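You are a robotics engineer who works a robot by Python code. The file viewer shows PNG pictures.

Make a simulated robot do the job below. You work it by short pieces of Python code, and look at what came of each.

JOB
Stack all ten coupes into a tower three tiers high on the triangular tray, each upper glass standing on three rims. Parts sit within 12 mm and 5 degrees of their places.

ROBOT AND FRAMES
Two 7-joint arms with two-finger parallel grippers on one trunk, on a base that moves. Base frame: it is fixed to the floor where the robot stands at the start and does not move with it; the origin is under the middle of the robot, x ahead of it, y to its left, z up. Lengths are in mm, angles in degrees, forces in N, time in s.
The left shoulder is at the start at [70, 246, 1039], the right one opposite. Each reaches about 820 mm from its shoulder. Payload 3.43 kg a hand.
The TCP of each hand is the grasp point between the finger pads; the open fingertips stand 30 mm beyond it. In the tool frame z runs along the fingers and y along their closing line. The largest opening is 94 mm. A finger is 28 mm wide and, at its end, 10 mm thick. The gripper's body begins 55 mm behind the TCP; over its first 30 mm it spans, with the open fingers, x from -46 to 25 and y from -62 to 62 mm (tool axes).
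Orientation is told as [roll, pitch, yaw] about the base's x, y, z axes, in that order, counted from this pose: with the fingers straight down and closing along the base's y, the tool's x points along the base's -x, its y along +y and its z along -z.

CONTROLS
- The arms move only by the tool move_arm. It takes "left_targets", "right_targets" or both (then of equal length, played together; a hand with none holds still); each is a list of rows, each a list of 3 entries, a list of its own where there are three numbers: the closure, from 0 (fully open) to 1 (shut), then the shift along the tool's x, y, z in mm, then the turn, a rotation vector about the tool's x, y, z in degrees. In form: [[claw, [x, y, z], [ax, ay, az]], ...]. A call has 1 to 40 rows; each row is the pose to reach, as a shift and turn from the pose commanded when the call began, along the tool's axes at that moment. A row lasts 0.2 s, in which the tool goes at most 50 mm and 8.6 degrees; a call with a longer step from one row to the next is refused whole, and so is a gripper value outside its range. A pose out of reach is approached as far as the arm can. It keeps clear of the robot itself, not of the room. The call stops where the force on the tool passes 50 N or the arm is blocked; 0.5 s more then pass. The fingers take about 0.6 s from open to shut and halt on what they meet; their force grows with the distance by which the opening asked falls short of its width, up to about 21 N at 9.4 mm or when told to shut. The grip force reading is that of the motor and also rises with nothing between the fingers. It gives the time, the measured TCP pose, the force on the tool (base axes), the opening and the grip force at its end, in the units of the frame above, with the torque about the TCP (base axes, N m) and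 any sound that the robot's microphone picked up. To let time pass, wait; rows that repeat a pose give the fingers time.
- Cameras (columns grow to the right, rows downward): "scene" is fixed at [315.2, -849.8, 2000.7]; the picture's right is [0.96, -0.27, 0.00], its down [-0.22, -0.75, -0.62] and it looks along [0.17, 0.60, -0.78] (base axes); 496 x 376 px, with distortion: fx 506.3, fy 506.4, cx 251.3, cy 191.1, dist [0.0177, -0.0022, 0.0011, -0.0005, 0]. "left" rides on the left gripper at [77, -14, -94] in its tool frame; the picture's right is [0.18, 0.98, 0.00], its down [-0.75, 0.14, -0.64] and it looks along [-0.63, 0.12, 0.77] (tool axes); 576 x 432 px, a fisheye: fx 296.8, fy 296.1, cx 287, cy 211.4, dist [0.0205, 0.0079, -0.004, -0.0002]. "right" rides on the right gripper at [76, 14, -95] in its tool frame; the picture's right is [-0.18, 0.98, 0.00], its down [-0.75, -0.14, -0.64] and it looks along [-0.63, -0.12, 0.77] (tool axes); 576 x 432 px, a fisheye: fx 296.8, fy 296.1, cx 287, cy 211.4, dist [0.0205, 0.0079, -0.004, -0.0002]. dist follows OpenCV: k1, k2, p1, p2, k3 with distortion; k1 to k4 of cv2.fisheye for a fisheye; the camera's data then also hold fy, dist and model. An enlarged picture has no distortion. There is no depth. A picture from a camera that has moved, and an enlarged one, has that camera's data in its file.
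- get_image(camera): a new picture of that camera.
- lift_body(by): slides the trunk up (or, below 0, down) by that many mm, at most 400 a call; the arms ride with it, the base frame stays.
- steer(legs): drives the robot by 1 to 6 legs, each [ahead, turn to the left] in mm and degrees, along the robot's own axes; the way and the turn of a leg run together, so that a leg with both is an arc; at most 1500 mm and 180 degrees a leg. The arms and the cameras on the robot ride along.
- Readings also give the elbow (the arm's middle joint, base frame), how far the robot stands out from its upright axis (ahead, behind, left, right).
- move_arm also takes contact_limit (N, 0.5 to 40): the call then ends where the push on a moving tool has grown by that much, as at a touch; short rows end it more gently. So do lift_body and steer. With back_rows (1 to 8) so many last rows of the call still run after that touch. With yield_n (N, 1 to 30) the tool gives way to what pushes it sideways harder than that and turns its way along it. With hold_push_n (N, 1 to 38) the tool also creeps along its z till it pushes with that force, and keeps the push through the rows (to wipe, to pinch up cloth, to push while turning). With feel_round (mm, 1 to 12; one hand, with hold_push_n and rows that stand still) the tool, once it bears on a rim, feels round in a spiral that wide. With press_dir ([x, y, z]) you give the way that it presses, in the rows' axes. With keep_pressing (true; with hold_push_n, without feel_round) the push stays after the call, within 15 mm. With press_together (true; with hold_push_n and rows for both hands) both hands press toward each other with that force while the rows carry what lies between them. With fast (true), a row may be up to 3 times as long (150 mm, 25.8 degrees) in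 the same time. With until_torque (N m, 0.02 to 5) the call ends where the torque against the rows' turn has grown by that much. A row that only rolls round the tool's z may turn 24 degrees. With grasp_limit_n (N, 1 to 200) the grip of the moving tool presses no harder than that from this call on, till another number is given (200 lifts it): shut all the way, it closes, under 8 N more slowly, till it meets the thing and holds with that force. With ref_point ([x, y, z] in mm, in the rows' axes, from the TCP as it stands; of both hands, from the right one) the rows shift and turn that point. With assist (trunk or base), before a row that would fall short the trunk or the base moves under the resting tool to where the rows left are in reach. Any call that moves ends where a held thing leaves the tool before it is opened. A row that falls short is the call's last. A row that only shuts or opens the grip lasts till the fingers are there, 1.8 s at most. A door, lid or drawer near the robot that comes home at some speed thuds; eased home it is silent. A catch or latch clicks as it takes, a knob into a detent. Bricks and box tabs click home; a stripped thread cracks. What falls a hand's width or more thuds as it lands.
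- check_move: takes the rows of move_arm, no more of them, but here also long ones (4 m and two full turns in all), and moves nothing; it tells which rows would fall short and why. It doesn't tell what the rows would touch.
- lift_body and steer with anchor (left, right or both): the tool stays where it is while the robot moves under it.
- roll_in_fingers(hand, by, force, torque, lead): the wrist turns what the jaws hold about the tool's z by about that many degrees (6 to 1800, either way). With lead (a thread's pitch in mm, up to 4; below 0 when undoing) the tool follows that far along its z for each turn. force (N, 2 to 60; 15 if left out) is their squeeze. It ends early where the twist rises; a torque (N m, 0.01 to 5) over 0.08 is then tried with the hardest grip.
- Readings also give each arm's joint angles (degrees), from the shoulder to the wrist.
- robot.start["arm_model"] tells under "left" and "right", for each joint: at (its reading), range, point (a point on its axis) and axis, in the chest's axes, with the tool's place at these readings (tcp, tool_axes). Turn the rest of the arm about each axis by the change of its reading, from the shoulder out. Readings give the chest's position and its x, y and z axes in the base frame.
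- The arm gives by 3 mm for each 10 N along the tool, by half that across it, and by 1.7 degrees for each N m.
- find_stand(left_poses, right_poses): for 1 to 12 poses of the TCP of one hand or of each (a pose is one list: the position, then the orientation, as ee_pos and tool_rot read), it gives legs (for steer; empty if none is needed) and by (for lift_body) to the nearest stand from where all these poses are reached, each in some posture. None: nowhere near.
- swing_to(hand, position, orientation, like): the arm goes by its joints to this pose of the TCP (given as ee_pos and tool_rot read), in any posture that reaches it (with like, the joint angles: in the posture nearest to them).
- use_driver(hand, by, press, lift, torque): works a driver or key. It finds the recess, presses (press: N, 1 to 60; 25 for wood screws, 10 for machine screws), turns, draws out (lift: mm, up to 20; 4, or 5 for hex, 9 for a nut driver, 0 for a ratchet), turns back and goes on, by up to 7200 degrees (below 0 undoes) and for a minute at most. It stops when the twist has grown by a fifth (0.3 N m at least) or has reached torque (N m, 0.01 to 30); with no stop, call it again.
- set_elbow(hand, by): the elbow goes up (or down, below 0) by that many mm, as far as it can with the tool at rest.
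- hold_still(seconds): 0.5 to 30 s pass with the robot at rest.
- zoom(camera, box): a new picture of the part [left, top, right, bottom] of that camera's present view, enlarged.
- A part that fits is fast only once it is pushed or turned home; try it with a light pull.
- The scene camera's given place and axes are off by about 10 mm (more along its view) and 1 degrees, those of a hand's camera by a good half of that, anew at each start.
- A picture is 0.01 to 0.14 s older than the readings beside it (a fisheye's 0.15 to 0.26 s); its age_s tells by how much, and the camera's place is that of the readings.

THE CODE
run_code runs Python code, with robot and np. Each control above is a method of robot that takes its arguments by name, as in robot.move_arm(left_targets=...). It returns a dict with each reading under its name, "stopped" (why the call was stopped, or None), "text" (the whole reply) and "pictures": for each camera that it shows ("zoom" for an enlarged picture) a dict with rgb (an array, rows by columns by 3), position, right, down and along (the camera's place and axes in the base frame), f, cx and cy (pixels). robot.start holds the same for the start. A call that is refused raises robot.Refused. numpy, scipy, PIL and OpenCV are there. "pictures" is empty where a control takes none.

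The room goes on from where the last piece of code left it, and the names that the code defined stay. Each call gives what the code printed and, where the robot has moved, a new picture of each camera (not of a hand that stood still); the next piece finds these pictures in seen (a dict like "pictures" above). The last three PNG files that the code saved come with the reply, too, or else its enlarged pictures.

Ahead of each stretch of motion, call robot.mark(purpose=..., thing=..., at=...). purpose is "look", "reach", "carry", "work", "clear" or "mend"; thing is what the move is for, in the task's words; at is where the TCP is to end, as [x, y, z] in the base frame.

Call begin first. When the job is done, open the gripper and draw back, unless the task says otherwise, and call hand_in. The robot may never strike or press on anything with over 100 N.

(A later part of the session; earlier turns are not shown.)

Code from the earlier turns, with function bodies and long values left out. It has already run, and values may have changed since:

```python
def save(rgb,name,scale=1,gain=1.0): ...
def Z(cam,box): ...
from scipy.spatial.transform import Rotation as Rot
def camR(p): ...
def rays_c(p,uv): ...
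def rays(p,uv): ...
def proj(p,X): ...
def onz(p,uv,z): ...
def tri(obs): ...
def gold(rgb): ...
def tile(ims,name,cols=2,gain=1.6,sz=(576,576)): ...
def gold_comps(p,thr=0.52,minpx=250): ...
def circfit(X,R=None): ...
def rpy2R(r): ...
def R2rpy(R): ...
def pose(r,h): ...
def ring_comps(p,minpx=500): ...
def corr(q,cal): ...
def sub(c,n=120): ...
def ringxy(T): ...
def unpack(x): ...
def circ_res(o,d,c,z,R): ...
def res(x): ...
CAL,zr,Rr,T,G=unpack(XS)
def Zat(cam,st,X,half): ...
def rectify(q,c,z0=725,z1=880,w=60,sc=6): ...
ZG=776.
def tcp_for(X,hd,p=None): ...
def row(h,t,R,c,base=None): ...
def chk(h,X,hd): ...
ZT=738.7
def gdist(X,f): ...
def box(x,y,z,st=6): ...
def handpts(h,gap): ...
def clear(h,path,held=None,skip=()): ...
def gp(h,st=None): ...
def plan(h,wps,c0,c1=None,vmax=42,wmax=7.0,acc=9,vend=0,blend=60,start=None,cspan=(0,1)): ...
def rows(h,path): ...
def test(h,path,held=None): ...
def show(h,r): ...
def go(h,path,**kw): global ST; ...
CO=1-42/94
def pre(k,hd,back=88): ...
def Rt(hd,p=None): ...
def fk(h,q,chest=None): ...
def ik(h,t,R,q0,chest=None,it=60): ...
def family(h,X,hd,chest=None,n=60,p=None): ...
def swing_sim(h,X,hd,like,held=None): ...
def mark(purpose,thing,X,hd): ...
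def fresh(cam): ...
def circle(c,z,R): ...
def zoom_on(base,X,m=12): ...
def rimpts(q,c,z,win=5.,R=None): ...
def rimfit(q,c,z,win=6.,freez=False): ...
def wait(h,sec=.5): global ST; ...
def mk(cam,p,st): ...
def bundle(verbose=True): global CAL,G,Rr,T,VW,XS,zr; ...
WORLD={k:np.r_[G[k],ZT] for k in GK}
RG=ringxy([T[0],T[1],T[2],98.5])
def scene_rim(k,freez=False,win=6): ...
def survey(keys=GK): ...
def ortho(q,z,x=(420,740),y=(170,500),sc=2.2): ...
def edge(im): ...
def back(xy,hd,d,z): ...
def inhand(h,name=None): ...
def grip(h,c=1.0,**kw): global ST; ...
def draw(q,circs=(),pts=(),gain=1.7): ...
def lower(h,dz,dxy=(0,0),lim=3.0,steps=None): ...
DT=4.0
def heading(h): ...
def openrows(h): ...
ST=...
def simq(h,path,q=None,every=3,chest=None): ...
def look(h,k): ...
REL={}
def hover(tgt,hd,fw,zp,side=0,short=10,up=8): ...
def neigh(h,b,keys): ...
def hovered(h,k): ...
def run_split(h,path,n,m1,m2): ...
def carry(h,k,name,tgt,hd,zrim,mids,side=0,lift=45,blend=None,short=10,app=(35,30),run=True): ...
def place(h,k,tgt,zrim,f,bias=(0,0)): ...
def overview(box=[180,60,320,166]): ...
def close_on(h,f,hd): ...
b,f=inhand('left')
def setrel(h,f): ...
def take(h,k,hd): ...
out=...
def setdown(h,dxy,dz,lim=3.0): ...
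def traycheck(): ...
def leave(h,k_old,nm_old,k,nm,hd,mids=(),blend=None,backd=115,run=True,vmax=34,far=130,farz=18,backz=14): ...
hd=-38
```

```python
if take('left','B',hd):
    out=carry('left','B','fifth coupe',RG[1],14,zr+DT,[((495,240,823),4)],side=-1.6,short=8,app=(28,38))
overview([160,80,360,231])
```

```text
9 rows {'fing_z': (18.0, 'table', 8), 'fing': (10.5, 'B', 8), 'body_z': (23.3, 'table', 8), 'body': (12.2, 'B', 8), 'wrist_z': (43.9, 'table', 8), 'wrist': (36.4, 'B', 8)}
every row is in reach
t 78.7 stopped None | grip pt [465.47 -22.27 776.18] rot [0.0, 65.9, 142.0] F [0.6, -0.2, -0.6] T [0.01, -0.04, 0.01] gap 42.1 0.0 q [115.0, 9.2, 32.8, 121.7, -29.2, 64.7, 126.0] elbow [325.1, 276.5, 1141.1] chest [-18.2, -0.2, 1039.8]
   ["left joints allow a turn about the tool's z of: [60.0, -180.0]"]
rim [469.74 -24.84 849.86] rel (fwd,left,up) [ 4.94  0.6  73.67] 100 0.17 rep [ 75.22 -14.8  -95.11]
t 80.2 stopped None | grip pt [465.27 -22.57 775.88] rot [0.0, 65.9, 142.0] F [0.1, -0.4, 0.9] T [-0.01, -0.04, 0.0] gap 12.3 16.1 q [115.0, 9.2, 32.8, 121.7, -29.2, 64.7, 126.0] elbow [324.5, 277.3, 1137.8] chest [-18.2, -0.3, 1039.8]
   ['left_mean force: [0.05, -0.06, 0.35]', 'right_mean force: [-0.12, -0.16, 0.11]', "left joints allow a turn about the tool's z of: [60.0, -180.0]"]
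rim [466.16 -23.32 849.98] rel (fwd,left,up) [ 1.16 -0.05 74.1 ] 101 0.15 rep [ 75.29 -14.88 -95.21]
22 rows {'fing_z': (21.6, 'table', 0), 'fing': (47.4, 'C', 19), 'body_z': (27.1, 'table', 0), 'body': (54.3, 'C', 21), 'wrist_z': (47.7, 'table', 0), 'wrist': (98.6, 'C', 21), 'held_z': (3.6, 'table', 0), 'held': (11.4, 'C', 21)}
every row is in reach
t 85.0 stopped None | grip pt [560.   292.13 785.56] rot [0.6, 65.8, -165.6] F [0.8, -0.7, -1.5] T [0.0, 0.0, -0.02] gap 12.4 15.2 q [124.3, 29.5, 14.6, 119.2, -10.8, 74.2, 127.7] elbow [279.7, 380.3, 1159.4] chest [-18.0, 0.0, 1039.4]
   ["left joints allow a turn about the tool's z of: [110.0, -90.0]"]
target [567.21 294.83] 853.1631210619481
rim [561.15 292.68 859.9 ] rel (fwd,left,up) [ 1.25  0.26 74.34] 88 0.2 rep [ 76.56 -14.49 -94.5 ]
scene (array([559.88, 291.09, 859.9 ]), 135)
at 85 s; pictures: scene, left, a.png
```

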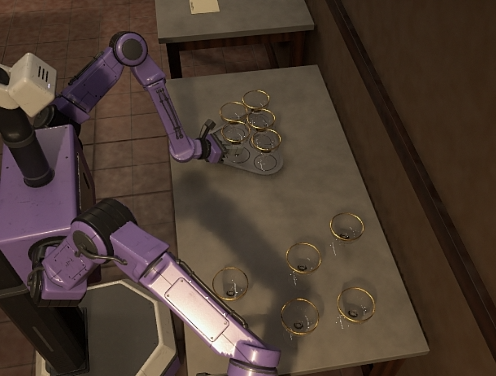

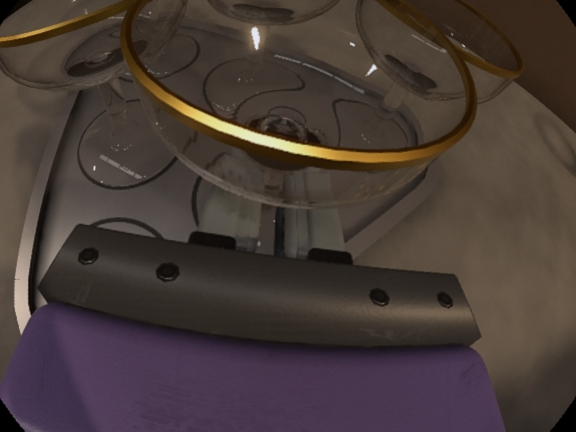

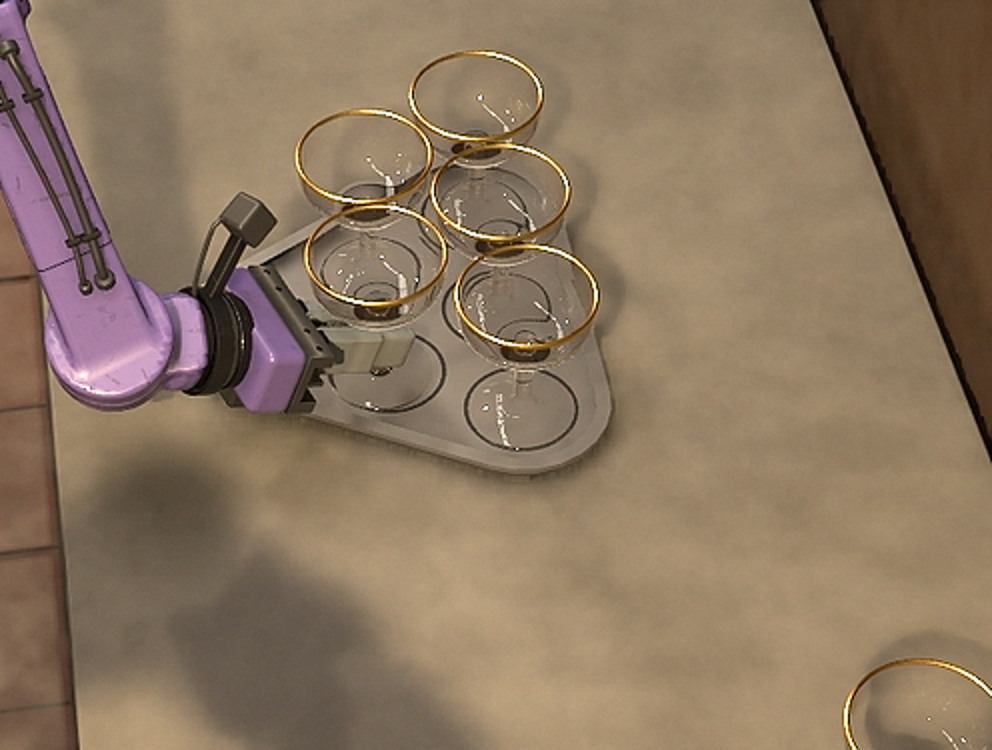

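```python
if place('left','B',RG[1],zr+DT,out[1],(0,.3)):
    g,R=gp('left'); h0=heading('left'); end=back(g,h0,110,g[2]+35)
    path=plan('left',[back(g,h0,70,g[2]+8),end],CO,vmax=24,wmax=4,acc=5,blend=20)
    if test('left',path):
        mark('clear','fifth coupe',end[0],h0); grip('left',CO); go('left',path)
survey('ADCEB'); overview([160,80,360,231])
hd=38; X=back(WORLD['H'],hd,125,900)[0]
np.set_printoptions(precision=0)
t,R,q1=swing_sim('right',X,hd,[150,55,-18,135,-100,40,155])
print(family('right',X,hd,n=30)); np.set_printoptions(precision=2)
```

```text
t 87.5 stopped stopped in row 10 (left hand): the force on the tool changed by as much as was asked; the commanded pose now lies on the row's line, as far along as the tool got | grip pt [566.52 293.74 778.81] rot [0.3, 66.0, -165.9] F [0.2, 0.5, -0.1] T [0.05, 0.04, 0.0] gap 12.4 16.1 q [122.6, 29.6, 15.0, 117.2, -11.1, 73.4, 127.9] elbow [281.8, 382.1, 1153.7] chest [-18.3, -0.2, 1039.3]
   ["left joints allow a turn about the tool's z of: [110.0, -90.0]", "stopped in row 10 (left hand): the force on the tool changed by as much as was asked; the commanded pose now lies on the row's line, as far along as the tool got"]
rim [567.48 294.06 853.07] rel (fwd,left,up) [ 1.01  0.07 74.27] 92 0.15 rep [ 77.14 -15.99 -94.57]
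B (array([-1.01, -1.14]), 161, 0.2)
placed ok True
11 rows {'fing_z': (21.1, 'table', 0), 'fing': (10.3, 'B', 0), 'body_z': (26.4, 'table', 0), 'body': (13.8, 'B', 0), 'wrist_z': (47.0, 'table', 0), 'wrist': (38.0, 'B', 0)}
every row is in reach
t 88.2 stopped None | grip pt [566.62 293.65 778.61] rot [0.2, 66.0, -166.0] F [0.1, 0.3, -0.3] T [-0.03, 0.0, -0.02] gap 42.0 0.0 q [122.6, 29.5, 15.0, 117.2, -11.1, 73.5, 127.9] elbow [281.8, 382.1, 1153.7] chest [-18.2, -0.2, 1039.4]
   ['left_mean force: [0.05, 0.18, 0.38]', 'right_mean force: [0.17, 0.16, 0.1]', "left joints allow a turn about the tool's z of: [110.0, -90.0]"]
t 90.6 stopped None | grip pt [458.61 267.74 814.58] rot [0.3, 65.9, -165.9] F [0.0, 0.3, -0.3] T [0.03, 0.0, 0.01] gap 42.0 0.0 q [133.2, 27.8, 11.3, 140.8, -15.7, 91.7, 125.4] elbow [261.4, 377.0, 1196.1] chest [-18.2, -0.1, 1039.6]
   ["left joints allow a turn about the tool's z of: [100.0, -90.0]"]
A (array([-0.99, -0.45]), 138, 0.23)
D (array([-1.16, -1.46]), 148, 0.17)
C (array([-0.94, -0.97]), 148, 0.25)
E (array([-1.21, -0.43]), 149, 0.22)
B (array([-0.91, -1.48]), 159, 0.22)
q1 [ 170.   15.  -53.  144. -121.   78.  171.] 43.470885758956385 elbow [ 116. -346. 1305.]
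[ 398. -568. 1004.] [ 196. -315. 1283.] [ 398. -568. 1194.]
[ 373. -607.  984.] [ 188. -318. 1286.] [ 378. -570. 1170.]
[ 354. -640.  971.] [ 180. -321. 1290.] [ 357. -569. 1147.]
[ 345. -663.  961.] [ 173. -325. 1293.] [ 336. -564. 1123.]
[ 347. -670.  952.] [ 165. -328. 1295.] [ 315. -556. 1100.]
[ 358. -658.  940.] [ 157. -331. 1298.] [ 294. -545. 1079.]
[ 372. -626.  926.] [ 149. -334. 1300.] [ 274. -531. 1059.]
[ 382. -572.  912.] [ 141. -337. 1302.] [ 254. -514. 1040.]
[ 381. -503.  903.] [ 133. -340. 1303.] [ 234. -495. 1023.]
[ 366. -426.  904.] [ 125. -343. 1304.] [ 214. -473. 1008.]
[ 337. -349.  918.] [ 116. -346. 1305.] [ 195. -450.  996.]
125.11090258983239 {'fing_z': (99.8, 'table', 16), 'fing': (81.2, 'H', 20), 'body_z': (132.6, 'table', 18), 'body': (162.0, 'H', 19), 'wrist_z': (180.5, 'table', 20), 'wrist': (193.3, 'H', 20)}
[]
at 91 s; pictures: scene, left, a.png
```

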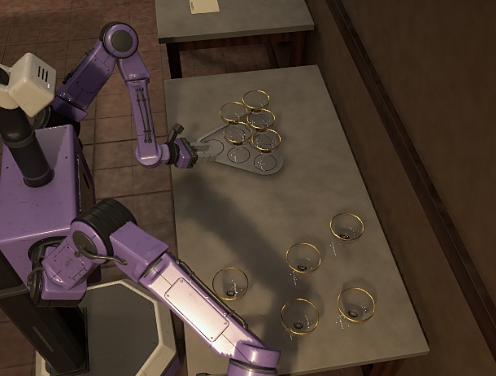

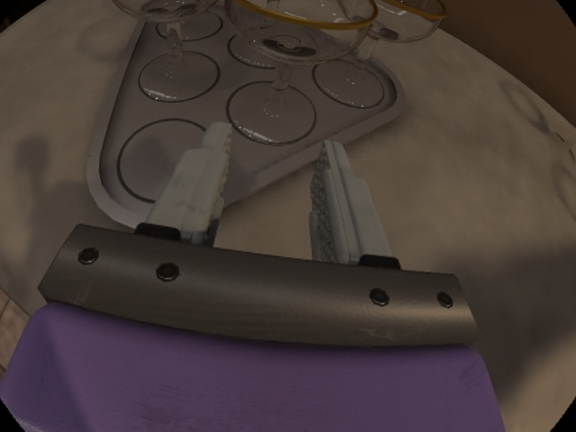

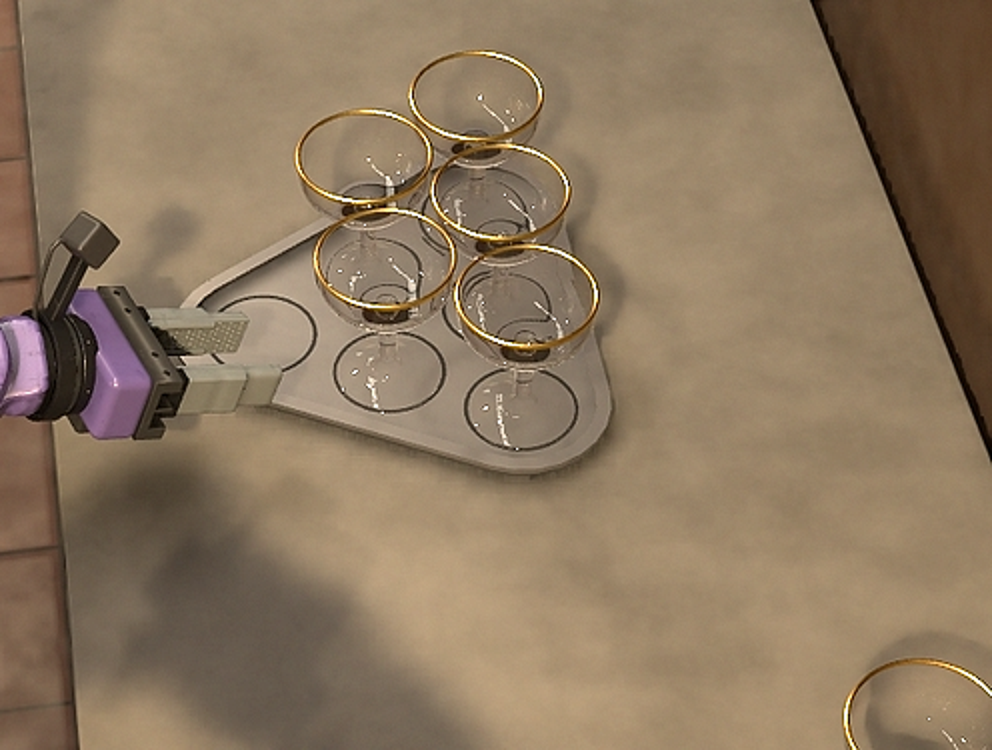

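```python
np.set_printoptions(precision=0)
for X,hd in(((345,-335,835.),38),((350,-350,840.),32)):
    fam=family('right',X,hd,n=24); print(fam)
    t,R,q1=swing_sim('right',X,hd,[150,60,-18,135,-95,35,145])
np.set_printoptions(precision=2)
```

```text
[[  68.  126.   78.  139.    1.  -24.   76.  -86. -497. 1090.]
 [ 107.  138.   54.  139.  -49.  -41.  126. -134. -458.  966.]
 [ 170.   40.  -53.  139.   94.  -62.   23.  105. -450. 1241.]
 [ 170.   40.  -53.  139.   94.  -62.   23.  105. -450. 1241.]
 [ 170.   40.  -53.  139.   94.  -62.   23.  105. -450. 1241.]
 [ 170.   40.  -53.  139.   94.  -62.   23.  105. -450. 1241.]
 [ 170.   40.  -53.  139.   94.  -62.   23.  105. -450. 1241.]
 [ 170.   40.  -53.  139.   94.  -62.   23.  105. -450. 1241.]
 [ 166.   37.  -51.  139.   98.  -66.   23.  122. -440. 1245.]
 [ 134.   11.  -46.  139.  135. -110.   41.  266. -322. 1221.]
 [ 119.   -3.  -49.  139.  164. -139.   63.  315. -253. 1164.]
 [  -7.  -12. -126.  139.  -59. -136.  172.   35. -208.  752.]
 [  50.  125.   90.  139. -164.   26. -141.  -57. -500. 1130.]
 [ 170.   40.  -53.  139. -119.   62.  169.  105. -450. 1241.]
 [ 165.   37.  -51.  139. -118.   66.  167.  124. -439. 1246.]
 [ -16.   -5. -130.  139.   36.  119.  -96.  -12. -244.  756.]
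 [  -4.  -14. -125.  139.   14.  140. -114.   47. -200.  753.]]
q1 [ 170.   40.  -53.  139. -119.   62.  169.] 0.07750579898991632 elbow [ 105. -450. 1241.]
[ 398. -568. 1004.] [ 196. -315. 1283.] [ 398. -568. 1194.]
[ 366. -609.  973.] [ 187. -330. 1283.] [ 374. -581. 1160.]
[ 339. -642.  944.] [ 177. -345. 1283.] [ 349. -587. 1126.]
[ 322. -664.  918.] [ 168. -360. 1281.] [ 326. -588. 1092.]
[ 317. -671.  891.] [ 159. -374. 1278.] [ 303. -582. 1058.]
[ 322. -660.  864.] [ 149. -387. 1275.] [ 282. -571. 1027.]
[ 335. -628.  838.] [ 140. -401. 1270.] [ 263. -554.  997.]
[ 349. -576.  818.] [ 131. -414. 1264.] [ 245. -533.  971.]
[ 356. -505.  809.] [ 122. -426. 1257.] [ 228. -508.  949.]
[ 353. -424.  816.] [ 114. -438. 1250.] [ 213. -480.  931.]
[ 335. -343.  841.] [ 105. -450. 1241.] [ 198. -450.  918.]
182.32446861418896 {'fing_z': (9.6, 'table', 16), 'fing': (59.3, 'H', 20), 'body_z': (52.9, 'table', 17), 'body': (135.5, 'H', 20), 'wrist_z': (102.4, 'table', 19), 'wrist': (163.7, 'H', 20)}
[[  74.  129.   74.  140.  -10.  -20.   86. -105. -489. 1075.]
 [ 170.   38.  -54.  140.  101.  -63.   22.  106. -442. 1248.]
 [ 118.  147.   51.  140.  -63.  -49.  140. -143. -423.  915.]
 [ 136.   11.  -47.  140.  139. -109.   42.  262. -322. 1226.]
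 [ 135.   10.  -47.  140.  141. -111.   44.  266. -317. 1223.]
 [ 122.   -2.  -50.  140.  164. -134.   63.  309. -260. 1175.]
 [ 110.  -11.  -54.  140. -164. -161.   92.  329. -215. 1121.]
 [ 110.  -11.  -54.  140. -164. -161.   92.  329. -215. 1121.]
 [ 109.  -11.  -54.  140. -161. -164.   95.  330. -212. 1117.]
 [  57.  127.   85.  140. -164.   20. -137.  -77. -495. 1119.]
 [  36.  128.  100.  140. -135.   29. -165.  -34. -493. 1168.]
 [ 170.   38.  -54.  140. -113.   63.  168.  106. -442. 1248.]
 [ 166.   35.  -52.  140. -112.   68.  166.  124. -432. 1252.]
 [ 132.    8.  -48.  140. -112.  115.  150.  275. -307. 1216.]
 [ -12.   -9. -127.  140.   30.  121.  -96.    8. -225.  753.]
 [ -10.  -10. -126.  140.   27.  124.  -98.   18. -218.  752.]
 [ 109.  -11.  -54.  140. -130.  164.  126.  330. -212. 1117.]]
q1 [ 170.   38.  -54.  140. -113.   63.  168.] 0.09288199343467647 elbow [ 106. -442. 1248.]
[ 398. -568. 1004.] [ 196. -315. 1283.] [ 398. -568. 1194.]
[ 367. -608.  973.] [ 187. -329. 1284.] [ 373. -580. 1161.]
[ 340. -640.  945.] [ 178. -343. 1284.] [ 349. -586. 1127.]
[ 323. -662.  919.] [ 168. -357. 1282.] [ 325. -586. 1093.]
[ 316. -669.  893.] [ 159. -370. 1280.] [ 302. -580. 1061.]
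[ 321. -659.  867.] [ 150. -383. 1277.] [ 280. -569. 1030.]
[ 332. -630.  843.] [ 141. -396. 1273.] [ 260. -553. 1001.]
[ 345. -580.  824.] [ 132. -408. 1268.] [ 241. -532.  975.]
[ 354. -513.  815.] [ 123. -420. 1262.] [ 223. -507.  954.]
[ 353. -436.  822.] [ 114. -431. 1255.] [ 207. -479.  936.]
[ 339. -357.  846.] [ 106. -442. 1248.] [ 192. -449.  923.]
179.86567194000855 {'fing_z': (15.6, 'table', 16), 'fing': (57.5, 'H', 20), 'body_z': (58.0, 'table', 17), 'body': (136.8, 'H', 20), 'wrist_z': (107.4, 'table', 19), 'wrist': (169.2, 'H', 20)}
at 91 s; pictures: none, as the robot has not moved
```

```python
STsave=dict(ST); ST['chest position']=list(np.array(ST['chest position'])+[0,0,120]); ST['right_ee_pos']=list(np.array(ST['right_ee_pos'])+[0,0,120])
np.set_printoptions(precision=0)
X,hd=np.array((335,-315,850.)),20
t,R,q1=swing_sim('right',X,hd,[115,40,10,135,-50,75,125])
pg=back(WORLD['H'],22,88,ZG+10)
path=plan('right',[back(WORLD['H'],22,115,ZG+16),pg,back(WORLD['H'],22,0,ZG)],CO,start=(X,Rt(hd)),blend=25); q=simq('right',path,q1)
ST=STsave
for th in(22,28):
    ch=(np.array([-18,0,1159.]),Rot.from_euler('z',th,degrees=True).as_matrix()); print(th)
    for nm,Xx,h_ in[('r0',[*RG[0],780],48),('Ta',[*RG[[3,4,5]].mean(0),892],45),('Tb',[*RG[[1,2,3]].mean(0),892],40),('Tc',[*RG[[0,1,5]].mean(0),892],42),('top',[*T[:2],1005],44),('G',[*G['G'],776],-10),('I',[*G['I'],776],-30)]:
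        qq,e=ik('right',*tcp_for(Xx,h_),[95,15,35,90,0,50,120],ch); print(nm,qq,round(e,1),fk('right',qq,ch)[2][3])
np.set_printoptions(precision=2)
```

```text
q1 [132.  53. -30. 138. -90.  81. 131.] 0.03918355196915624 elbow [ 192. -485. 1250.]
[ 398. -568. 1124.] [ 196. -315. 1403.] [ 398. -568. 1314.]
[ 381. -596. 1061.] [ 203. -336. 1392.] [ 388. -576. 1249.]
[ 364. -615. 1002.] [ 208. -356. 1380.] [ 372. -577. 1188.]
[ 349. -623.  948.] [ 212. -375. 1366.] [ 352. -569. 1130.]
[ 340. -615.  899.] [ 214. -393. 1351.] [ 328. -555. 1079.]
[ 336. -592.  857.] [ 215. -411. 1335.] [ 300. -534. 1035.]
[ 335. -551.  824.] [ 214. -428. 1319.] [ 272. -509.  998.]
[ 335. -497.  805.] [ 211. -444. 1302.] [ 242. -479.  969.]
[ 334. -434.  803.] [ 206. -459. 1285.] [ 213. -447.  949.]
[ 330. -372.  821.] [ 200. -472. 1267.] [ 186. -413.  937.]
[ 323. -319.  856.] [ 192. -485. 1250.] [ 160. -379.  933.]
200.3884266862206 {'fing_z': (4.7, 'table', 15), 'fing': (44.8, 'H', 20), 'body_z': (54.6, 'table', 17), 'body': (119.2, 'H', 16), 'wrist_z': (109.5, 'table', 17), 'wrist': (157.1, 'H', 20)}
0 [131.  54. -28. 137. -90.  80. 130.] 0.0 1 [ 190. -488. 1244.]
3 [109.  69.  -7. 131. -89.  72. 121.] 0.0 13 [ 156. -518. 1165.]
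6 [ 95.  60.  16. 123. -74.  68. 121.] 0.0 4 [ 205. -493. 1146.]
9 [ 94.  56.  20. 120. -70.  67. 122.] 0.1 1 [ 226. -479. 1144.]
22
r0 [ 82. -12.  42.  66. -12.  53. 118.] 0.0 [ 364.  -28. 1098.]
Ta [ 86. -16.  43.  36.  24.  22. 103.] 0.0 [ 353.   -9. 1118.]
Tb [ 98.   2.  43.  73.   2.  42. 115.] 0.0 [ 404.  -84. 1180.]
Tc [ 99.  -7.  45.  75.   6.  51. 111.] 0.1 [ 381.  -42. 1181.]
top [112.  -2.  46.  75.  24.  36. 103.] 0.0 [ 383.  -71. 1249.]
G [100.  42.  15. 104. -22.  84. 132.] 0.0 [ 415. -295. 1171.]
I [108.  55.   1. 110. -22.  90. 137.] 0.0 [ 382. -360. 1181.]
28
r0 [ 85.  -5.  40.  74. -13.  59. 119.] 0.0 [ 389.  -12. 1111.]
Ta [ 92.  -5.  43.  52.  13.  30. 111.] 0.0 [ 393.  -11. 1147.]
Tb [102.  10.  40.  81.  -1.  47. 117.] 0.0 [ 427.  -77. 1196.]
Tc [102.  -0.  43.  83.   3.  56. 113.] 0.0 [ 403.  -30. 1197.]
top [115.   6.  43.  83.  19.  40. 107.] 0.0 [ 404.  -67. 1264.]
G [104.  49.   9. 108. -25.  87. 134.] 0.0 [ 433. -283. 1176.]
I [113.  61.  -8. 112. -24.  92. 141.] 0.1 [ 401. -344. 1186.]
at 91 s; pictures: none, as the robot has not moved
```

```python
mark('reach','sixth coupe',[*G['H'],ZG],22)
r=robot.lift_body(by=120); ST={**ST,**r}; show('right',r); show('left',r)
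X,hd=np.array((385,-385,925.)),15
with np.printoptions(precision=0): t,R,q1=swing_sim('right',X,hd,[130,50,-20,135,-70,75,125])
q0=np.array(ST['right_joint angles']); c=clear('right',[(*fk('right',q0+(q1-q0)*u)[:2],0) for u in np.linspace(0,1,21)])
if c['fing_z'][0]>60 and c['fing'][0]>60 and q1[3]<141:
    r=robot.swing_to(hand='right',position=t.tolist(),orientation=R2rpy(R).tolist(),like=q1.tolist()); ST={**ST,**r}; show('right',r)
```

```text
t 92.7 stopped None | grip pt [ 398.68 -567.9  1110.3 ] rot [0.0, 0.1, 0.0] F [-0.9, -0.3, -0.1] T [0.02, -0.01, 0.0] gap 94.3 0.2 q [153.4, 9.4, -48.2, 86.1, 38.4, -82.7, -28.8] elbow [195.2, -316.6, 1402.8] chest [-18.4, -0.8, 1158.4]
t 92.7 stopped None | grip pt [459.11 267.64 933.68] rot [0.3, 65.9, -165.9] F [1.5, -0.1, -0.3] T [-0.01, 0.04, 0.0] gap 42.0 0.2 q [133.2, 27.4, 11.2, 140.8, -15.5, 91.7, 125.8] elbow [262.4, 374.0, 1315.6] chest [-18.4, -0.8, 1158.4]
q1 [153.  38. -42. 138. -87.  72. 155.] 0.07208438439543852 elbow [ 168. -441. 1342.]
[ 398. -568. 1123.] [ 196. -316. 1402.] [ 398. -568. 1313.]
[ 380. -600. 1081.] [ 194. -330. 1398.] [ 382. -576. 1270.]
[ 364. -626. 1044.] [ 192. -343. 1394.] [ 365. -579. 1228.]
[ 353. -642. 1010.] [ 190. -357. 1390.] [ 346. -575. 1188.]
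[ 350. -646.  979.] [ 188. -370. 1384.] [ 327. -567. 1150.]
[ 353. -635.  951.] [ 185. -382. 1379.] [ 307. -553. 1116.]
[ 362. -609.  927.] [ 182. -395. 1372.] [ 286. -535. 1085.]
[ 371. -567.  910.] [ 179. -407. 1365.] [ 265. -514. 1059.]
[ 378. -512.  903.] [ 176. -418. 1358.] [ 245. -489. 1037.]
[ 379. -450.  910.] [ 172. -430. 1350.] [ 225. -462. 1020.]
[ 373. -388.  931.] [ 168. -441. 1342.] [ 205. -433. 1008.]
171.278750745126 {'fing_z': (103.0, 'table', 16), 'fing': (79.2, 'H', 20), 'body_z': (143.3, 'table', 17), 'body': (141.8, 'H', 20), 'wrist_z': (192.7, 'table', 19), 'wrist': (190.0, 'H', 20)}
t 96.3 stopped None | grip pt [ 384.16 -386.43  923.81] rot [-0.2, 66.0, -165.4] F [-0.6, 0.3, -1.4] T [0.01, -0.01, -0.03] gap 94.3 0.1 q [152.2, 37.2, -42.0, 137.6, -86.7, 73.5, 154.8] elbow [169.6, -438.5, 1343.0] chest [-18.4, -0.6, 1160.0]
at 96 s; pictures: scene, right, left
```

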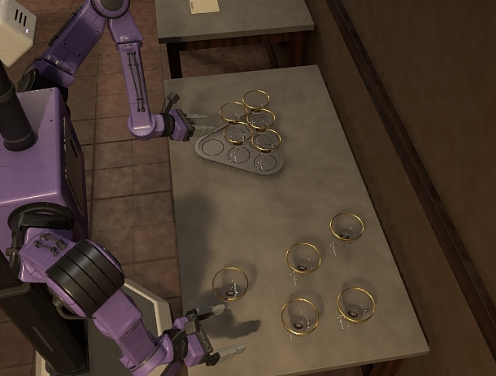

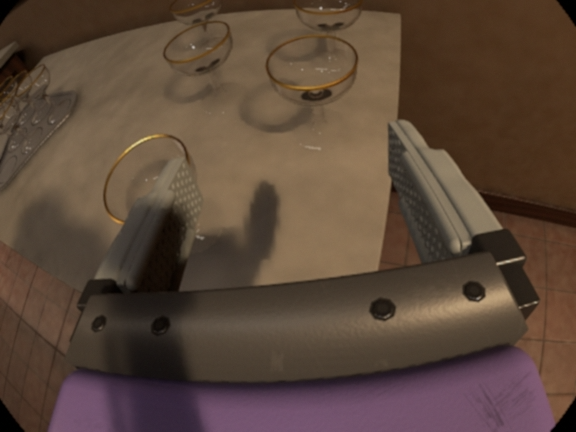

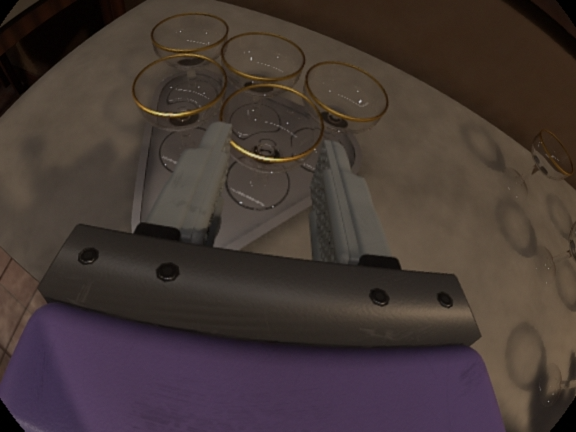

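```python
b=fresh('left')
for k in 'ADCEB':
    f=rimfit(b,WORLD[k][:2],zr+DT,5,freez=True); print(k,f and (f[0]-np.r_[WORLD[k][:2],zr+DT],len(f[1])))
hd=22; pg=back(WORLD['H'],hd,88,ZG+10)
path=plan('right',[(back(WORLD['H'],hd,120,ZG+20)[0]+[8,-20,0],Rt(hd)),pg],0,CO,cspan=(0,.6),vmax=30,wmax=6,acc=6,blend=40)
full=path+plan('right',[back(WORLD['H'],hd,0,ZG)],CO,start=pg); print(clear('right',path))
if test('right',full):
    go('right',path); print(pg[0]); survey('FGHIJ')
    b=fresh('right'); save(draw(b,[(WORLD['H'],ZT+1,36.8),(WORLD['H'],zr,Rr),(WORLD['H'],770,6)]),'a.png',1.8)
```

```text
A (array([-1.66,  1.62,  1.27]), 158)
D (array([-2.46,  0.55,  1.53]), 132)
C (array([-1.5 ,  1.13,  1.19]), 130)
E (array([-1.5 ,  1.63,  1.24]), 177)
B (array([-1.32,  0.3 ,  1.45]), 112)
{'fing_z': (28.0, 'table', 12), 'fing': (42.9, 'H', 12), 'body_z': (33.3, 'table', 12), 'body': (95.1, 'H', 12), 'wrist_z': (53.9, 'table', 12), 'wrist': (121.0, 'H', 12)}
20 rows {'fing_z': (18.0, 'table', 19), 'fing': (9.4, 'H', 19), 'body_z': (23.3, 'table', 19), 'body': (9.8, 'H', 19), 'wrist_z': (43.9, 'table', 19), 'wrist': (33.9, 'H', 19)}
every row is in reach
t 99.4 stopped None | grip pt [ 342.97 -264.34  786.81] rot [0.3, 66.0, -157.8] F [0.1, -0.4, 0.4] T [0.01, -0.02, 0.04] gap 41.8 0.1 q [126.3, 102.6, -10.4, 128.7, -84.3, 36.2, 115.7] elbow [13.6, -526.7, 1097.6] chest [-19.3, 0.2, 1160.2]
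   ["right joints allow a turn about the tool's z of: [220.0, -290.0]"]
[ 342.4  -266.69  786.  ]
F (array([0.24, 0.09]), 161, 0.08)
G (array([-0.,  0.]), 152, 0.1)
H (array([ 0.14, -0.03]), 180, 0.1)
I (array([-0.03, -0.06]), 148, 0.1)
J (array([-0.02,  0.03]), 171, 0.09)
at 99 s; pictures: scene, right, a.png
```

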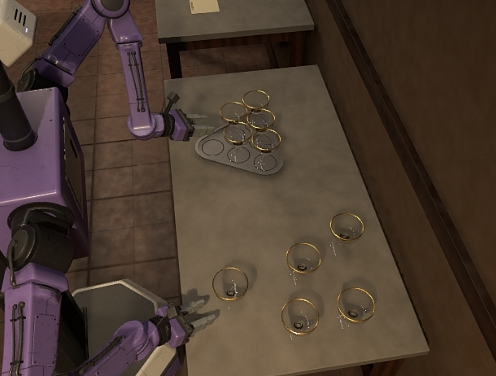

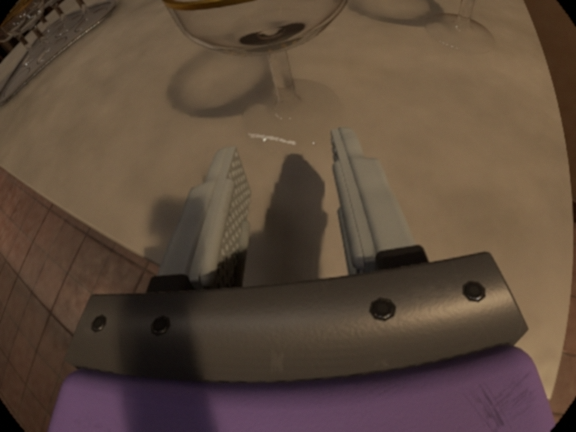

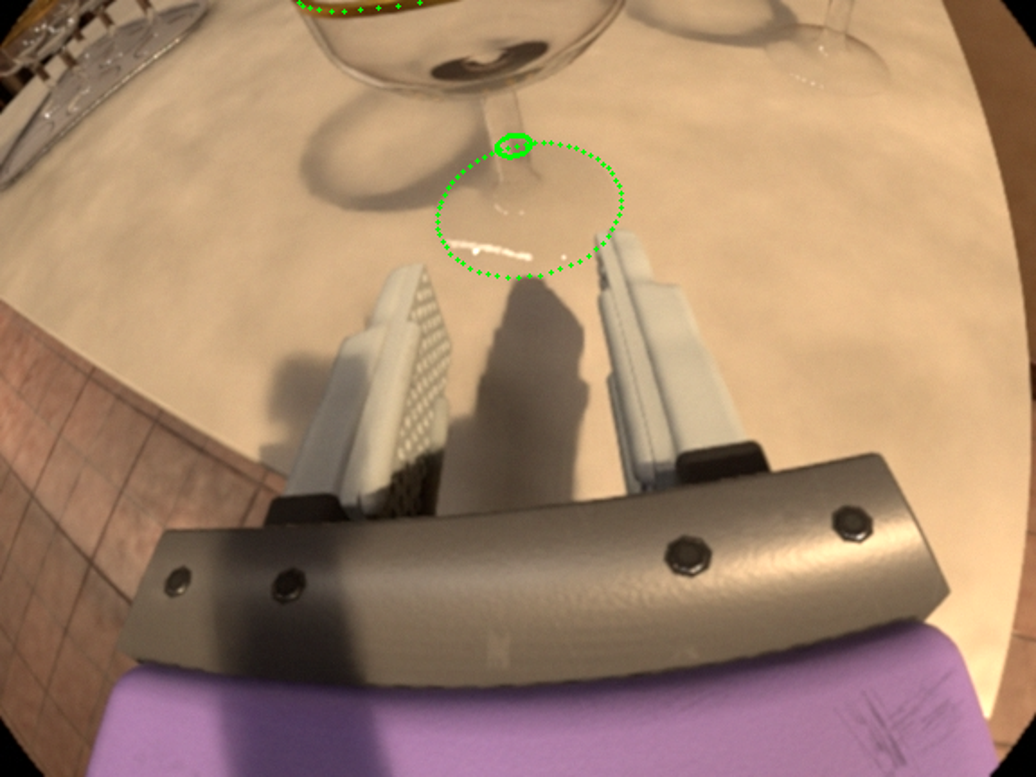

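```python
ok=take('right','H',hd); print(ok,REL); survey('H')
```

```text
9 rows {'fing_z': (18.0, 'table', 8), 'fing': (10.5, 'H', 8), 'body_z': (23.3, 'table', 8), 'body': (12.2, 'H', 8), 'wrist_z': (43.9, 'table', 8), 'wrist': (36.4, 'H', 8)}
every row is in reach
t 101.7 stopped None | grip pt [ 422.46 -235.61  776.31] rot [0.2, 66.0, -157.8] F [-0.4, -0.5, 0.2] T [0.02, -0.01, 0.0] gap 41.8 0.0 q [158.1, 117.1, -27.9, 120.2, -53.9, 22.9, 88.7] elbow [19.7, -498.0, 1018.4] chest [-18.9, 0.3, 1160.6]
   ["right joints allow a turn about the tool's z of: [190.0, -270.0]"]
rim [ 425.91 -232.24  848.61] rel (fwd,left,up) [ 4.47  1.84 72.31] 103 0.13 rep [ 75.55  15.11 -95.05]
t 103.2 stopped None | grip pt [ 422.57 -235.48  776.05] rot [0.1, 66.2, -157.8] F [1.3, -0.4, 1.1] T [-0.01, -0.01, 0.01] gap 12.3 16.3 q [158.2, 117.2, -27.9, 120.1, -54.0, 22.7, 88.7] elbow [21.6, -495.8, 1013.2] chest [-19.0, 0.3, 1160.6]
   ['left_mean force: [-0.02, -0.11, 0.11]', 'right_mean force: [-0.11, 0.35, 0.26]', "right joints allow a turn about the tool's z of: [190.0, -270.0]"]
rim [ 426.18 -233.65  848.74] rel (fwd,left,up) [ 4.03  0.35 72.69] 101 0.12 rep [ 75.92  14.98 -94.72]
True {'left': (np.float64(1.1615567719769837), np.float64(74.09616090093982)), 'right': (np.float64(4.033104184103405), np.float64(72.68880035221571))}
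H (array([ 0.73, -1.25]), 180, 0.1)
at 103 s; pictures: scene, right, 261_zoom.png
```

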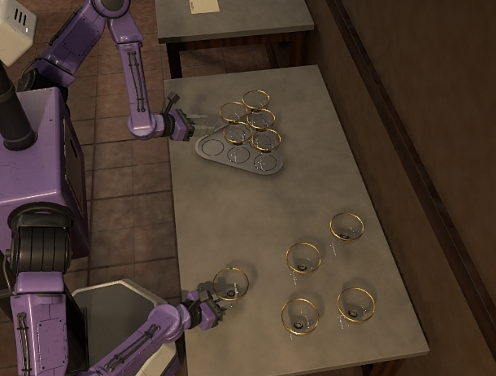

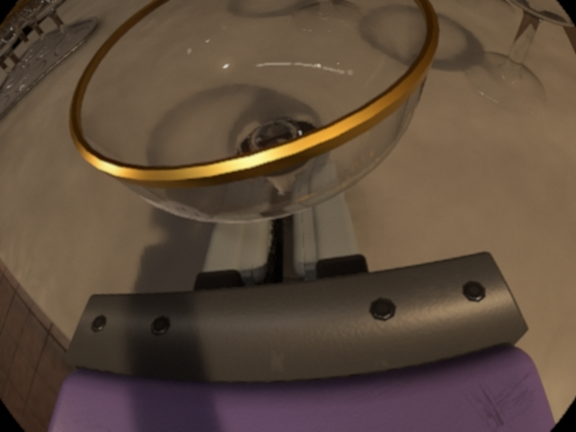

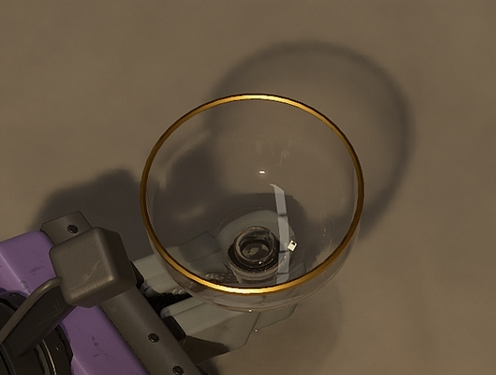

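```python
g,R=gp('right'); path=plan('right',[(g+[5,5,55],R)],1.0,vmax=20,wmax=4,acc=6)
if test('right',path,'H'):
    mark('carry','sixth coupe',[*RG[0],780],45); go('right',path)
    r=robot.steer(legs=[[0,27]]); ST={**ST,**r}; show('right',r); show('left',r); print(r['robot x, y, heading'],r['chest axes'])
    inhand('right')
    g,R=gp('right'); fw,up=REL['right']; zp=zr+DT-up; hd=42
    path=plan('right',[hover(RG[0],hd,fw,zp,22,22,42),hover(RG[0],hd,fw,zp,3.5,3.5,10)],1.0,vmax=34,wmax=6,acc=6,blend=30)
    test('right',path,'H'); simq('right',path,every=2)
```

```text
7 rows {'fing_z': (21.4, 'table', 0), 'fing': (125.4, 'I', 6), 'body_z': (26.4, 'table', 0), 'body': (132.5, 'I', 2), 'wrist_z': (46.8, 'table', 0), 'wrist': (180.9, 'I', 3), 'held_z': (3.4, 'table', 0), 'held': (102.0, 'I', 0)}
every row is in reach
t 105.1 stopped None | grip pt [ 427.07 -231.48  830.75] rot [0.0, 66.2, -157.9] F [0.0, 0.4, -1.7] T [-0.05, 0.04, -0.01] gap 12.2 16.1 q [156.5, 109.8, -22.6, 129.3, -40.2, 27.9, 79.1] elbow [29.9, -512.8, 1048.3] chest [-17.6, -0.2, 1160.4]
   ["right joints allow a turn about the tool's z of: [180.0, -260.0]"]
t 107.0 stopped None | grip pt [484.24  -2.71 830.71] rot [0.1, 66.0, -130.6] F [0.0, 1.2, -1.5] T [-0.03, 0.0, 0.0] gap 12.2 15.7 q [156.7, 109.8, -22.7, 129.2, -39.9, 27.9, 78.9] elbow [261.0, -438.2, 1048.9] chest [-17.6, -0.5, 1160.4]
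t 107.0 stopped None | grip pt [284.08 454.65 934.18] rot [0.3, 65.9, -138.9] F [-0.1, 0.2, 0.3] T [0.0, 0.0, 0.04] gap 42.0 0.1 q [133.3, 27.6, 11.1, 140.8, -15.5, 91.5, 125.7] elbow [60.3, 461.3, 1316.1] chest [-17.6, -0.5, 1160.4]
[-18.9, -3.0, 27.2] [[0.8902, 0.4555, -0.0002], [-0.4555, 0.8902, 0.0005], [0.0004, -0.0004, 1.0]]
rim [486.85   0.82 903.38] rel (fwd,left,up) [ 4.37  0.32 72.67] 107 0.13 rep [ 76.27  13.96 -94.95]
18 rows {'fing_z': (32.5, 'table', 17), 'fing': (40.4, 'B', 10), 'body_z': (37.8, 'table', 17), 'body': (45.5, 'B', 17), 'wrist_z': (58.3, 'table', 17), 'wrist': (91.0, 'B', 17), 'held_z': (14.5, 'table', 17), 'held': (13.6, 'B', 17)}
right hand would fall short: row 7, 8, 9, 10, 11, 12, 13, 14, 15, 16, 17, 18 (row 7: joint 1, 2 at its end (1 is at the shoulder); short by 25.0 mm and 1.0 degrees; another posture of the arm reaches the last pose; with assist the robot looks for a place from which the rows are in reach)
0 [159. 110. -24. 129. -39.  28.  77.] 0.0 2 [ 264. -433. 1046.]
2 [167. 115. -32. 128. -35.  33.  68.] 0.0 5 [ 268. -418. 1022.]
4 [170. 131. -32. 126. -25.  38.  45.] 0.1 14 [ 242. -377.  956.]
6 [170. 147. -34. 120. -26.  44.  27.] 47.7 4 [ 205. -325.  908.]
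8 [170. 147. -41. 116. -33.  52.  26.] 160.0 4 [ 202. -324.  907.]
10 [170. 147. -45. 112. -38.  59.  23.] 258.6 3 [ 199. -323.  906.]
12 [170. 147. -48. 110. -41.  64.  19.] 332.5 2 [ 198. -323.  906.]
14 [170. 147. -48. 107. -41.  64.  19.] 373.7 2 [ 198. -323.  906.]
16 [170. 147. -47. 104. -40.  61.  20.] 380.1 1 [ 198. -323.  906.]
17 [170. 147. -47. 104. -40.  60.  20.] 381.0 0 [ 199. -323.  906.]
at 107 s; pictures: scene, right, left
```

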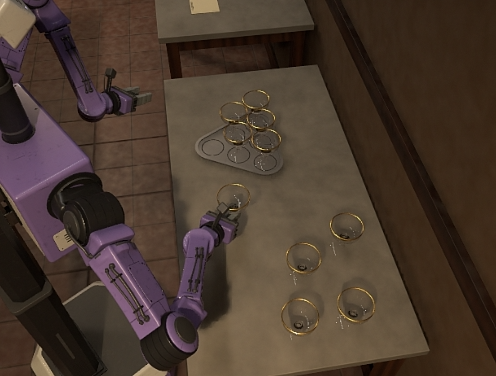

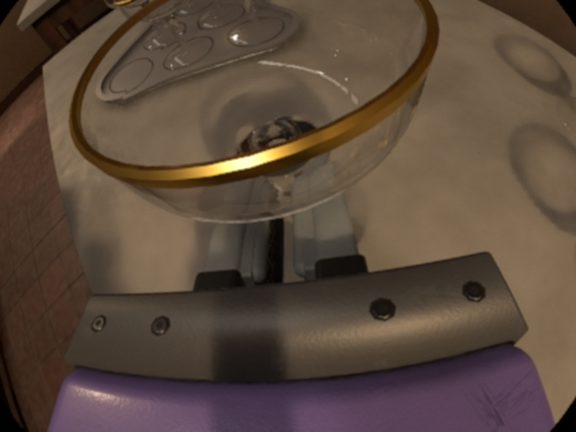

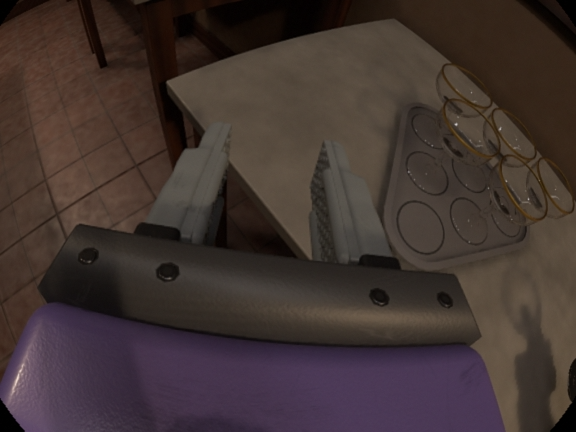

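```python
q0=np.array(ST['right_joint angles']); cands=[]
for X in((450,270,860.),(450,250,890.),(460,180,870.),(470,100,860.)):
  for hd in(40,48):
    for like in([92,5,40,90,-13,62,119],[110,10,20,100,-13,62,130],[120,30,10,100,-13,62,130],[105,30,30,100,-13,62,115],[110,45,20,100,-13,55,110]):
        t,R=tcp_for(X,hd); q1,e=ik('right',t,R,like)
        if e>.5: continue
        pp=[(*fk('right',q0+(q1-q0)*u)[:2],1.0) for u in np.linspace(0,1,15)]
        upv=Rt(0).T@[0,0,1]; tilt=max(np.degrees(np.arccos(min(1,(R_@upv)[2]))) for _,R_,_ in pp); P=np.array([p[0] for p in pp]); c=clear('right',pp,'H')
        with np.printoptions(precision=0): print(X,hd,q1,'tilt',round(tilt),'zmin',round(P[:,2].min()),'xmax',round(P[:,0].max()),'clr',min(c[n][0] for n in('fing','body','wrist','held')),fk('right',q1)[2][3])
```

```text
(450, 270, 860.0) 40 [101.   2.  41. 105. -10.  82. 112.] tilt 23 zmin 829 xmax 653 clr 5.0 [ 408.  -46. 1196.]
(450, 270, 860.0) 40 [108.  -7.  34. 105.  -4.  78. 124.] tilt 21 zmin 829 xmax 659 clr 1.5 [ 380.  -13. 1227.]
(450, 270, 860.0) 40 [106.  -3.  37. 105.  -7.  80. 119.] tilt 22 zmin 829 xmax 657 clr 3.2 [ 393.  -27. 1215.]
(450, 270, 860.0) 40 [ 99.   4.  44. 105. -12.  82. 109.] tilt 24 zmin 829 xmax 651 clr 6.3 [ 415.  -56. 1186.]
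(450, 270, 860.0) 40 [ 97.   7.  46. 105. -14.  83. 106.] tilt 25 zmin 830 xmax 649 clr 7.8 [ 421.  -66. 1174.]
(450, 270, 860.0) 48 [102.   6.  40. 107. -16.  74. 115.] tilt 22 zmin 830 xmax 641 clr 9.0 [ 418.  -65. 1199.]
(450, 270, 860.0) 48 [109.  -4.  32. 107. -12.  72. 127.] tilt 21 zmin 830 xmax 648 clr 5.0 [ 390.  -28. 1231.]
(450, 270, 860.0) 48 [106.   0.  35. 107. -14.  73. 122.] tilt 22 zmin 830 xmax 645 clr 6.5 [ 402.  -43. 1219.]
(450, 270, 860.0) 48 [100.   8.  42. 107. -17.  74. 112.] tilt 23 zmin 830 xmax 639 clr 9.8 [ 423.  -75. 1189.]
(450, 270, 860.0) 48 [ 97.  11.  45. 107. -19.  74. 108.] tilt 23 zmin 830 xmax 637 clr 11.2 [ 429.  -86. 1177.]
(450, 250, 890.0) 40 [107.   5.  42. 112.  -9.  82. 112.] tilt 20 zmin 834 xmax 637 clr 21.9 [ 413.  -65. 1225.]
(450, 250, 890.0) 40 [115.  -4.  35. 112.  -3.  79. 124.] tilt 18 zmin 835 xmax 642 clr 22.5 [ 381.  -30. 1259.]
(450, 250, 890.0) 40 [112.  -0.  38. 112.  -6.  80. 119.] tilt 19 zmin 834 xmax 640 clr 22.5 [ 395.  -44. 1246.]
(450, 250, 890.0) 40 [105.   8.  44. 112. -11.  83. 109.] tilt 21 zmin 834 xmax 635 clr 22.2 [ 420.  -75. 1214.]
(450, 250, 890.0) 40 [102.  10.  46. 112. -13.  84. 105.] tilt 21 zmin 834 xmax 634 clr 22.1 [ 426.  -85. 1201.]
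(450, 250, 890.0) 48 [108.  10.  40. 114. -15.  74. 114.] tilt 19 zmin 835 xmax 625 clr 23.7 [ 421.  -86. 1227.]
(450, 250, 890.0) 48 [115.  -1.  33. 114. -12.  72. 127.] tilt 18 zmin 835 xmax 631 clr 23.7 [ 390.  -47. 1262.]
(450, 250, 890.0) 48 [113.   3.  35. 114. -13.  73. 122.] tilt 18 zmin 835 xmax 629 clr 23.9 [ 403.  -61. 1250.]
(450, 250, 890.0) 48 [106.  12.  42. 114. -16.  74. 111.] tilt 20 zmin 835 xmax 623 clr 24.3 [ 427.  -96. 1217.]
(450, 250, 890.0) 48 [103.  15.  45. 114. -17.  75. 107.] tilt 20 zmin 835 xmax 621 clr 24.4 [ 433. -107. 1204.]
(460, 180, 870.0) 40 [108.  13.  34. 121. -21.  86. 116.] tilt 17 zmin 834 xmax 602 clr 34.7 [ 429. -105. 1223.]
(460, 180, 870.0) 40 [114.   2.  27. 121. -16.  85. 128.] tilt 16 zmin 834 xmax 608 clr 31.1 [ 400.  -60. 1256.]
(460, 180, 870.0) 40 [112.   7.  30. 121. -18.  85. 123.] tilt 16 zmin 834 xmax 606 clr 32.4 [ 413.  -78. 1244.]
(460, 180, 870.0) 40 [105.  17.  36. 121. -23.  86. 112.] tilt 18 zmin 834 xmax 600 clr 35.9 [ 435. -120. 1211.]
(460, 180, 870.0) 40 [102.  20.  39. 121. -24.  86. 107.] tilt 18 zmin 834 xmax 598 clr 36.2 [ 441. -135. 1197.]
(460, 180, 870.0) 48 [108.  18.  32. 122. -28.  77. 118.] tilt 17 zmin 835 xmax 591 clr 37.3 [ 434. -129. 1225.]
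(460, 180, 870.0) 48 [115.   6.  25. 122. -25.  78. 130.] tilt 16 zmin 835 xmax 599 clr 37.5 [ 408.  -79. 1258.]
(460, 180, 870.0) 48 [113.  10.  27. 122. -26.  78. 126.] tilt 16 zmin 835 xmax 596 clr 37.3 [ 419.  -97. 1248.]
(460, 180, 870.0) 48 [106.  22.  34. 122. -29.  77. 114.] tilt 17 zmin 835 xmax 589 clr 38.1 [ 440. -145. 1212.]
(460, 180, 870.0) 48 [103.  25.  37. 122. -29.  76. 110.] tilt 17 zmin 835 xmax 586 clr 38.2 [ 444. -160. 1199.]
(470, 100, 860.0) 40 [110.  23.  23. 129. -35.  88. 118.] tilt 14 zmin 834 xmax 565 clr 51.2 [ 439. -161. 1227.]
(470, 100, 860.0) 40 [115.  10.  17. 129. -31.  90. 131.] tilt 14 zmin 834 xmax 572 clr 43.6 [ 418. -102. 1256.]
(470, 100, 860.0) 40 [113.  16.  20. 129. -33.  89. 125.] tilt 14 zmin 834 xmax 569 clr 46.9 [ 429. -128. 1244.]
(470, 100, 860.0) 40 [107.  29.  27. 129. -37.  87. 113.] tilt 15 zmin 835 xmax 562 clr 53.6 [ 443. -187. 1210.]
(470, 100, 860.0) 40 [104.  34.  30. 129. -38.  86. 109.] tilt 15 zmin 835 xmax 559 clr 54.9 [ 445. -208. 1195.]
(470, 100, 860.0) 48 [111.  29.  21. 129. -42.  78. 120.] tilt 14 zmin 835 xmax 555 clr 54.6 [ 440. -190. 1227.]
(470, 100, 860.0) 48 [116.  15.  14. 129. -41.  83. 132.] tilt 14 zmin 834 xmax 564 clr 50.7 [ 424. -126. 1258.]
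(470, 100, 860.0) 48 [114.  21.  17. 129. -42.  81. 127.] tilt 14 zmin 834 xmax 560 clr 52.2 [ 432. -153. 1247.]
(470, 100, 860.0) 48 [108.  35.  25. 129. -43.  76. 115.] tilt 14 zmin 835 xmax 552 clr 56.5 [ 442. -217. 1211.]
(470, 100, 860.0) 48 [105.  40.  28. 129. -43.  74. 111.] tilt 14 zmin 835 xmax 549 clr 58.2 [ 441. -237. 1196.]
at 107 s; pictures: none, as the robot has not moved
```

```python
X,hd=np.array((440,125,870.)),48
t,R=tcp_for(X,hd); q1,e=ik('right',t,R,[110,24,24,130,-38,82,120])
pp=[(*fk('right',q0+(q1-q0)*u)[:2],1.0) for u in np.linspace(0,1,21)]; c=clear('right',pp,'H'); print(q1,e,c)
if e<.5 and min(c[n][0] for n in('fing','body','wrist','held'))>55:
    r=robot.swing_to(hand='right',position=t.tolist(),orientation=R2rpy(R).tolist(),like=q1.tolist()); ST={**ST,**r}; show('right',r)
    inhand('right'); hd=42
    path=plan('right',[hover(RG[0],hd,fw,zp,22,22,42),hover(RG[0],hd,fw,zp,3.5,3.5,10)],1.0,vmax=34,wmax=6,acc=6,blend=30)
    test('right',path,'H'); simq('right',path,every=2)
survey()
overview([160,80,360,231])
```

```text
[110.84  22.36  24.98 131.33 -37.18  84.44 117.33] 0.0004434178257433454 {'fing_z': (71.2, 'table', 1), 'fing': (73.4, 'G', 8), 'body_z': (78.1, 'table', 1), 'body': (57.1, 'G', 8), 'wrist_z': (99.0, 'table', 0), 'wrist': (110.7, 'G', 7), 'held_z': (54.0, 'table', 1), 'held': (63.4, 'G', 8)}
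t 111.0 stopped None | grip pt [440.16 125.41 870.13] rot [0.0, 66.1, -132.0] F [-0.1, -0.5, -1.7] T [-0.02, 0.01, 0.0] gap 12.2 16.3 q [110.1, 24.6, 26.0, 131.3, -37.7, 83.5, 115.7] elbow [440.1, -163.9, 1224.9] chest [-18.1, -0.2, 1160.1]
rim [442.72 128.71 942.92] rel (fwd,left,up) [ 4.16  0.31 72.79] 105 0.14 rep [ 76.2   15.24 -95.59]
15 rows {'fing_z': (32.5, 'table', 14), 'fing': (47.3, 'B', 7), 'body_z': (37.8, 'table', 14), 'body': (45.5, 'B', 14), 'wrist_z': (58.3, 'table', 14), 'wrist': (91.0, 'B', 14), 'held_z': (14.5, 'table', 14), 'held': (13.6, 'B', 14)}
every row is in reach
0 [109.  24.  27. 131. -37.  84. 115.] 0.1 1 [ 439. -161. 1225.]
2 [107.  21.  30. 127. -33.  84. 115.] 0.0 2 [ 438. -143. 1217.]
4 [103.  15.  35. 119. -27.  82. 114.] 0.0 5 [ 434. -110. 1201.]
6 [ 98.   7.  41. 107. -19.  79. 112.] 0.0 7 [ 422.  -70. 1176.]
8 [ 92.   0.  45.  94. -13.  76. 109.] 0.0 6 [ 405.  -37. 1152.]
10 [ 88.  -5.  46.  82.  -9.  71. 108.] 0.0 6 [ 390.  -17. 1128.]
12 [ 84.  -5.  46.  76. -10.  67. 109.] 0.0 2 [ 386.  -16. 1110.]
14 [ 83.  -5.  46.  74. -11.  66. 110.] 0.0 1 [ 385.  -17. 1104.]
A (array([-0.99, -0.42]), 140, 0.24)
B (array([-0.89, -1.41]), 146, 0.21)
C (array([-0.94, -0.98]), 148, 0.24)
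D (array([-1.15, -1.46]), 145, 0.19)
E (array([-1.23, -0.44]), 152, 0.21)
F (array([0.24, 0.09]), 162, 0.08)
G (array([ 0., -0.]), 152, 0.09)
H NOT FOUND
I (array([-0.03, -0.06]), 150, 0.1)
J (array([-0.02,  0.04]), 170, 0.09)
at 111 s; pictures: scene, right, a.png
```

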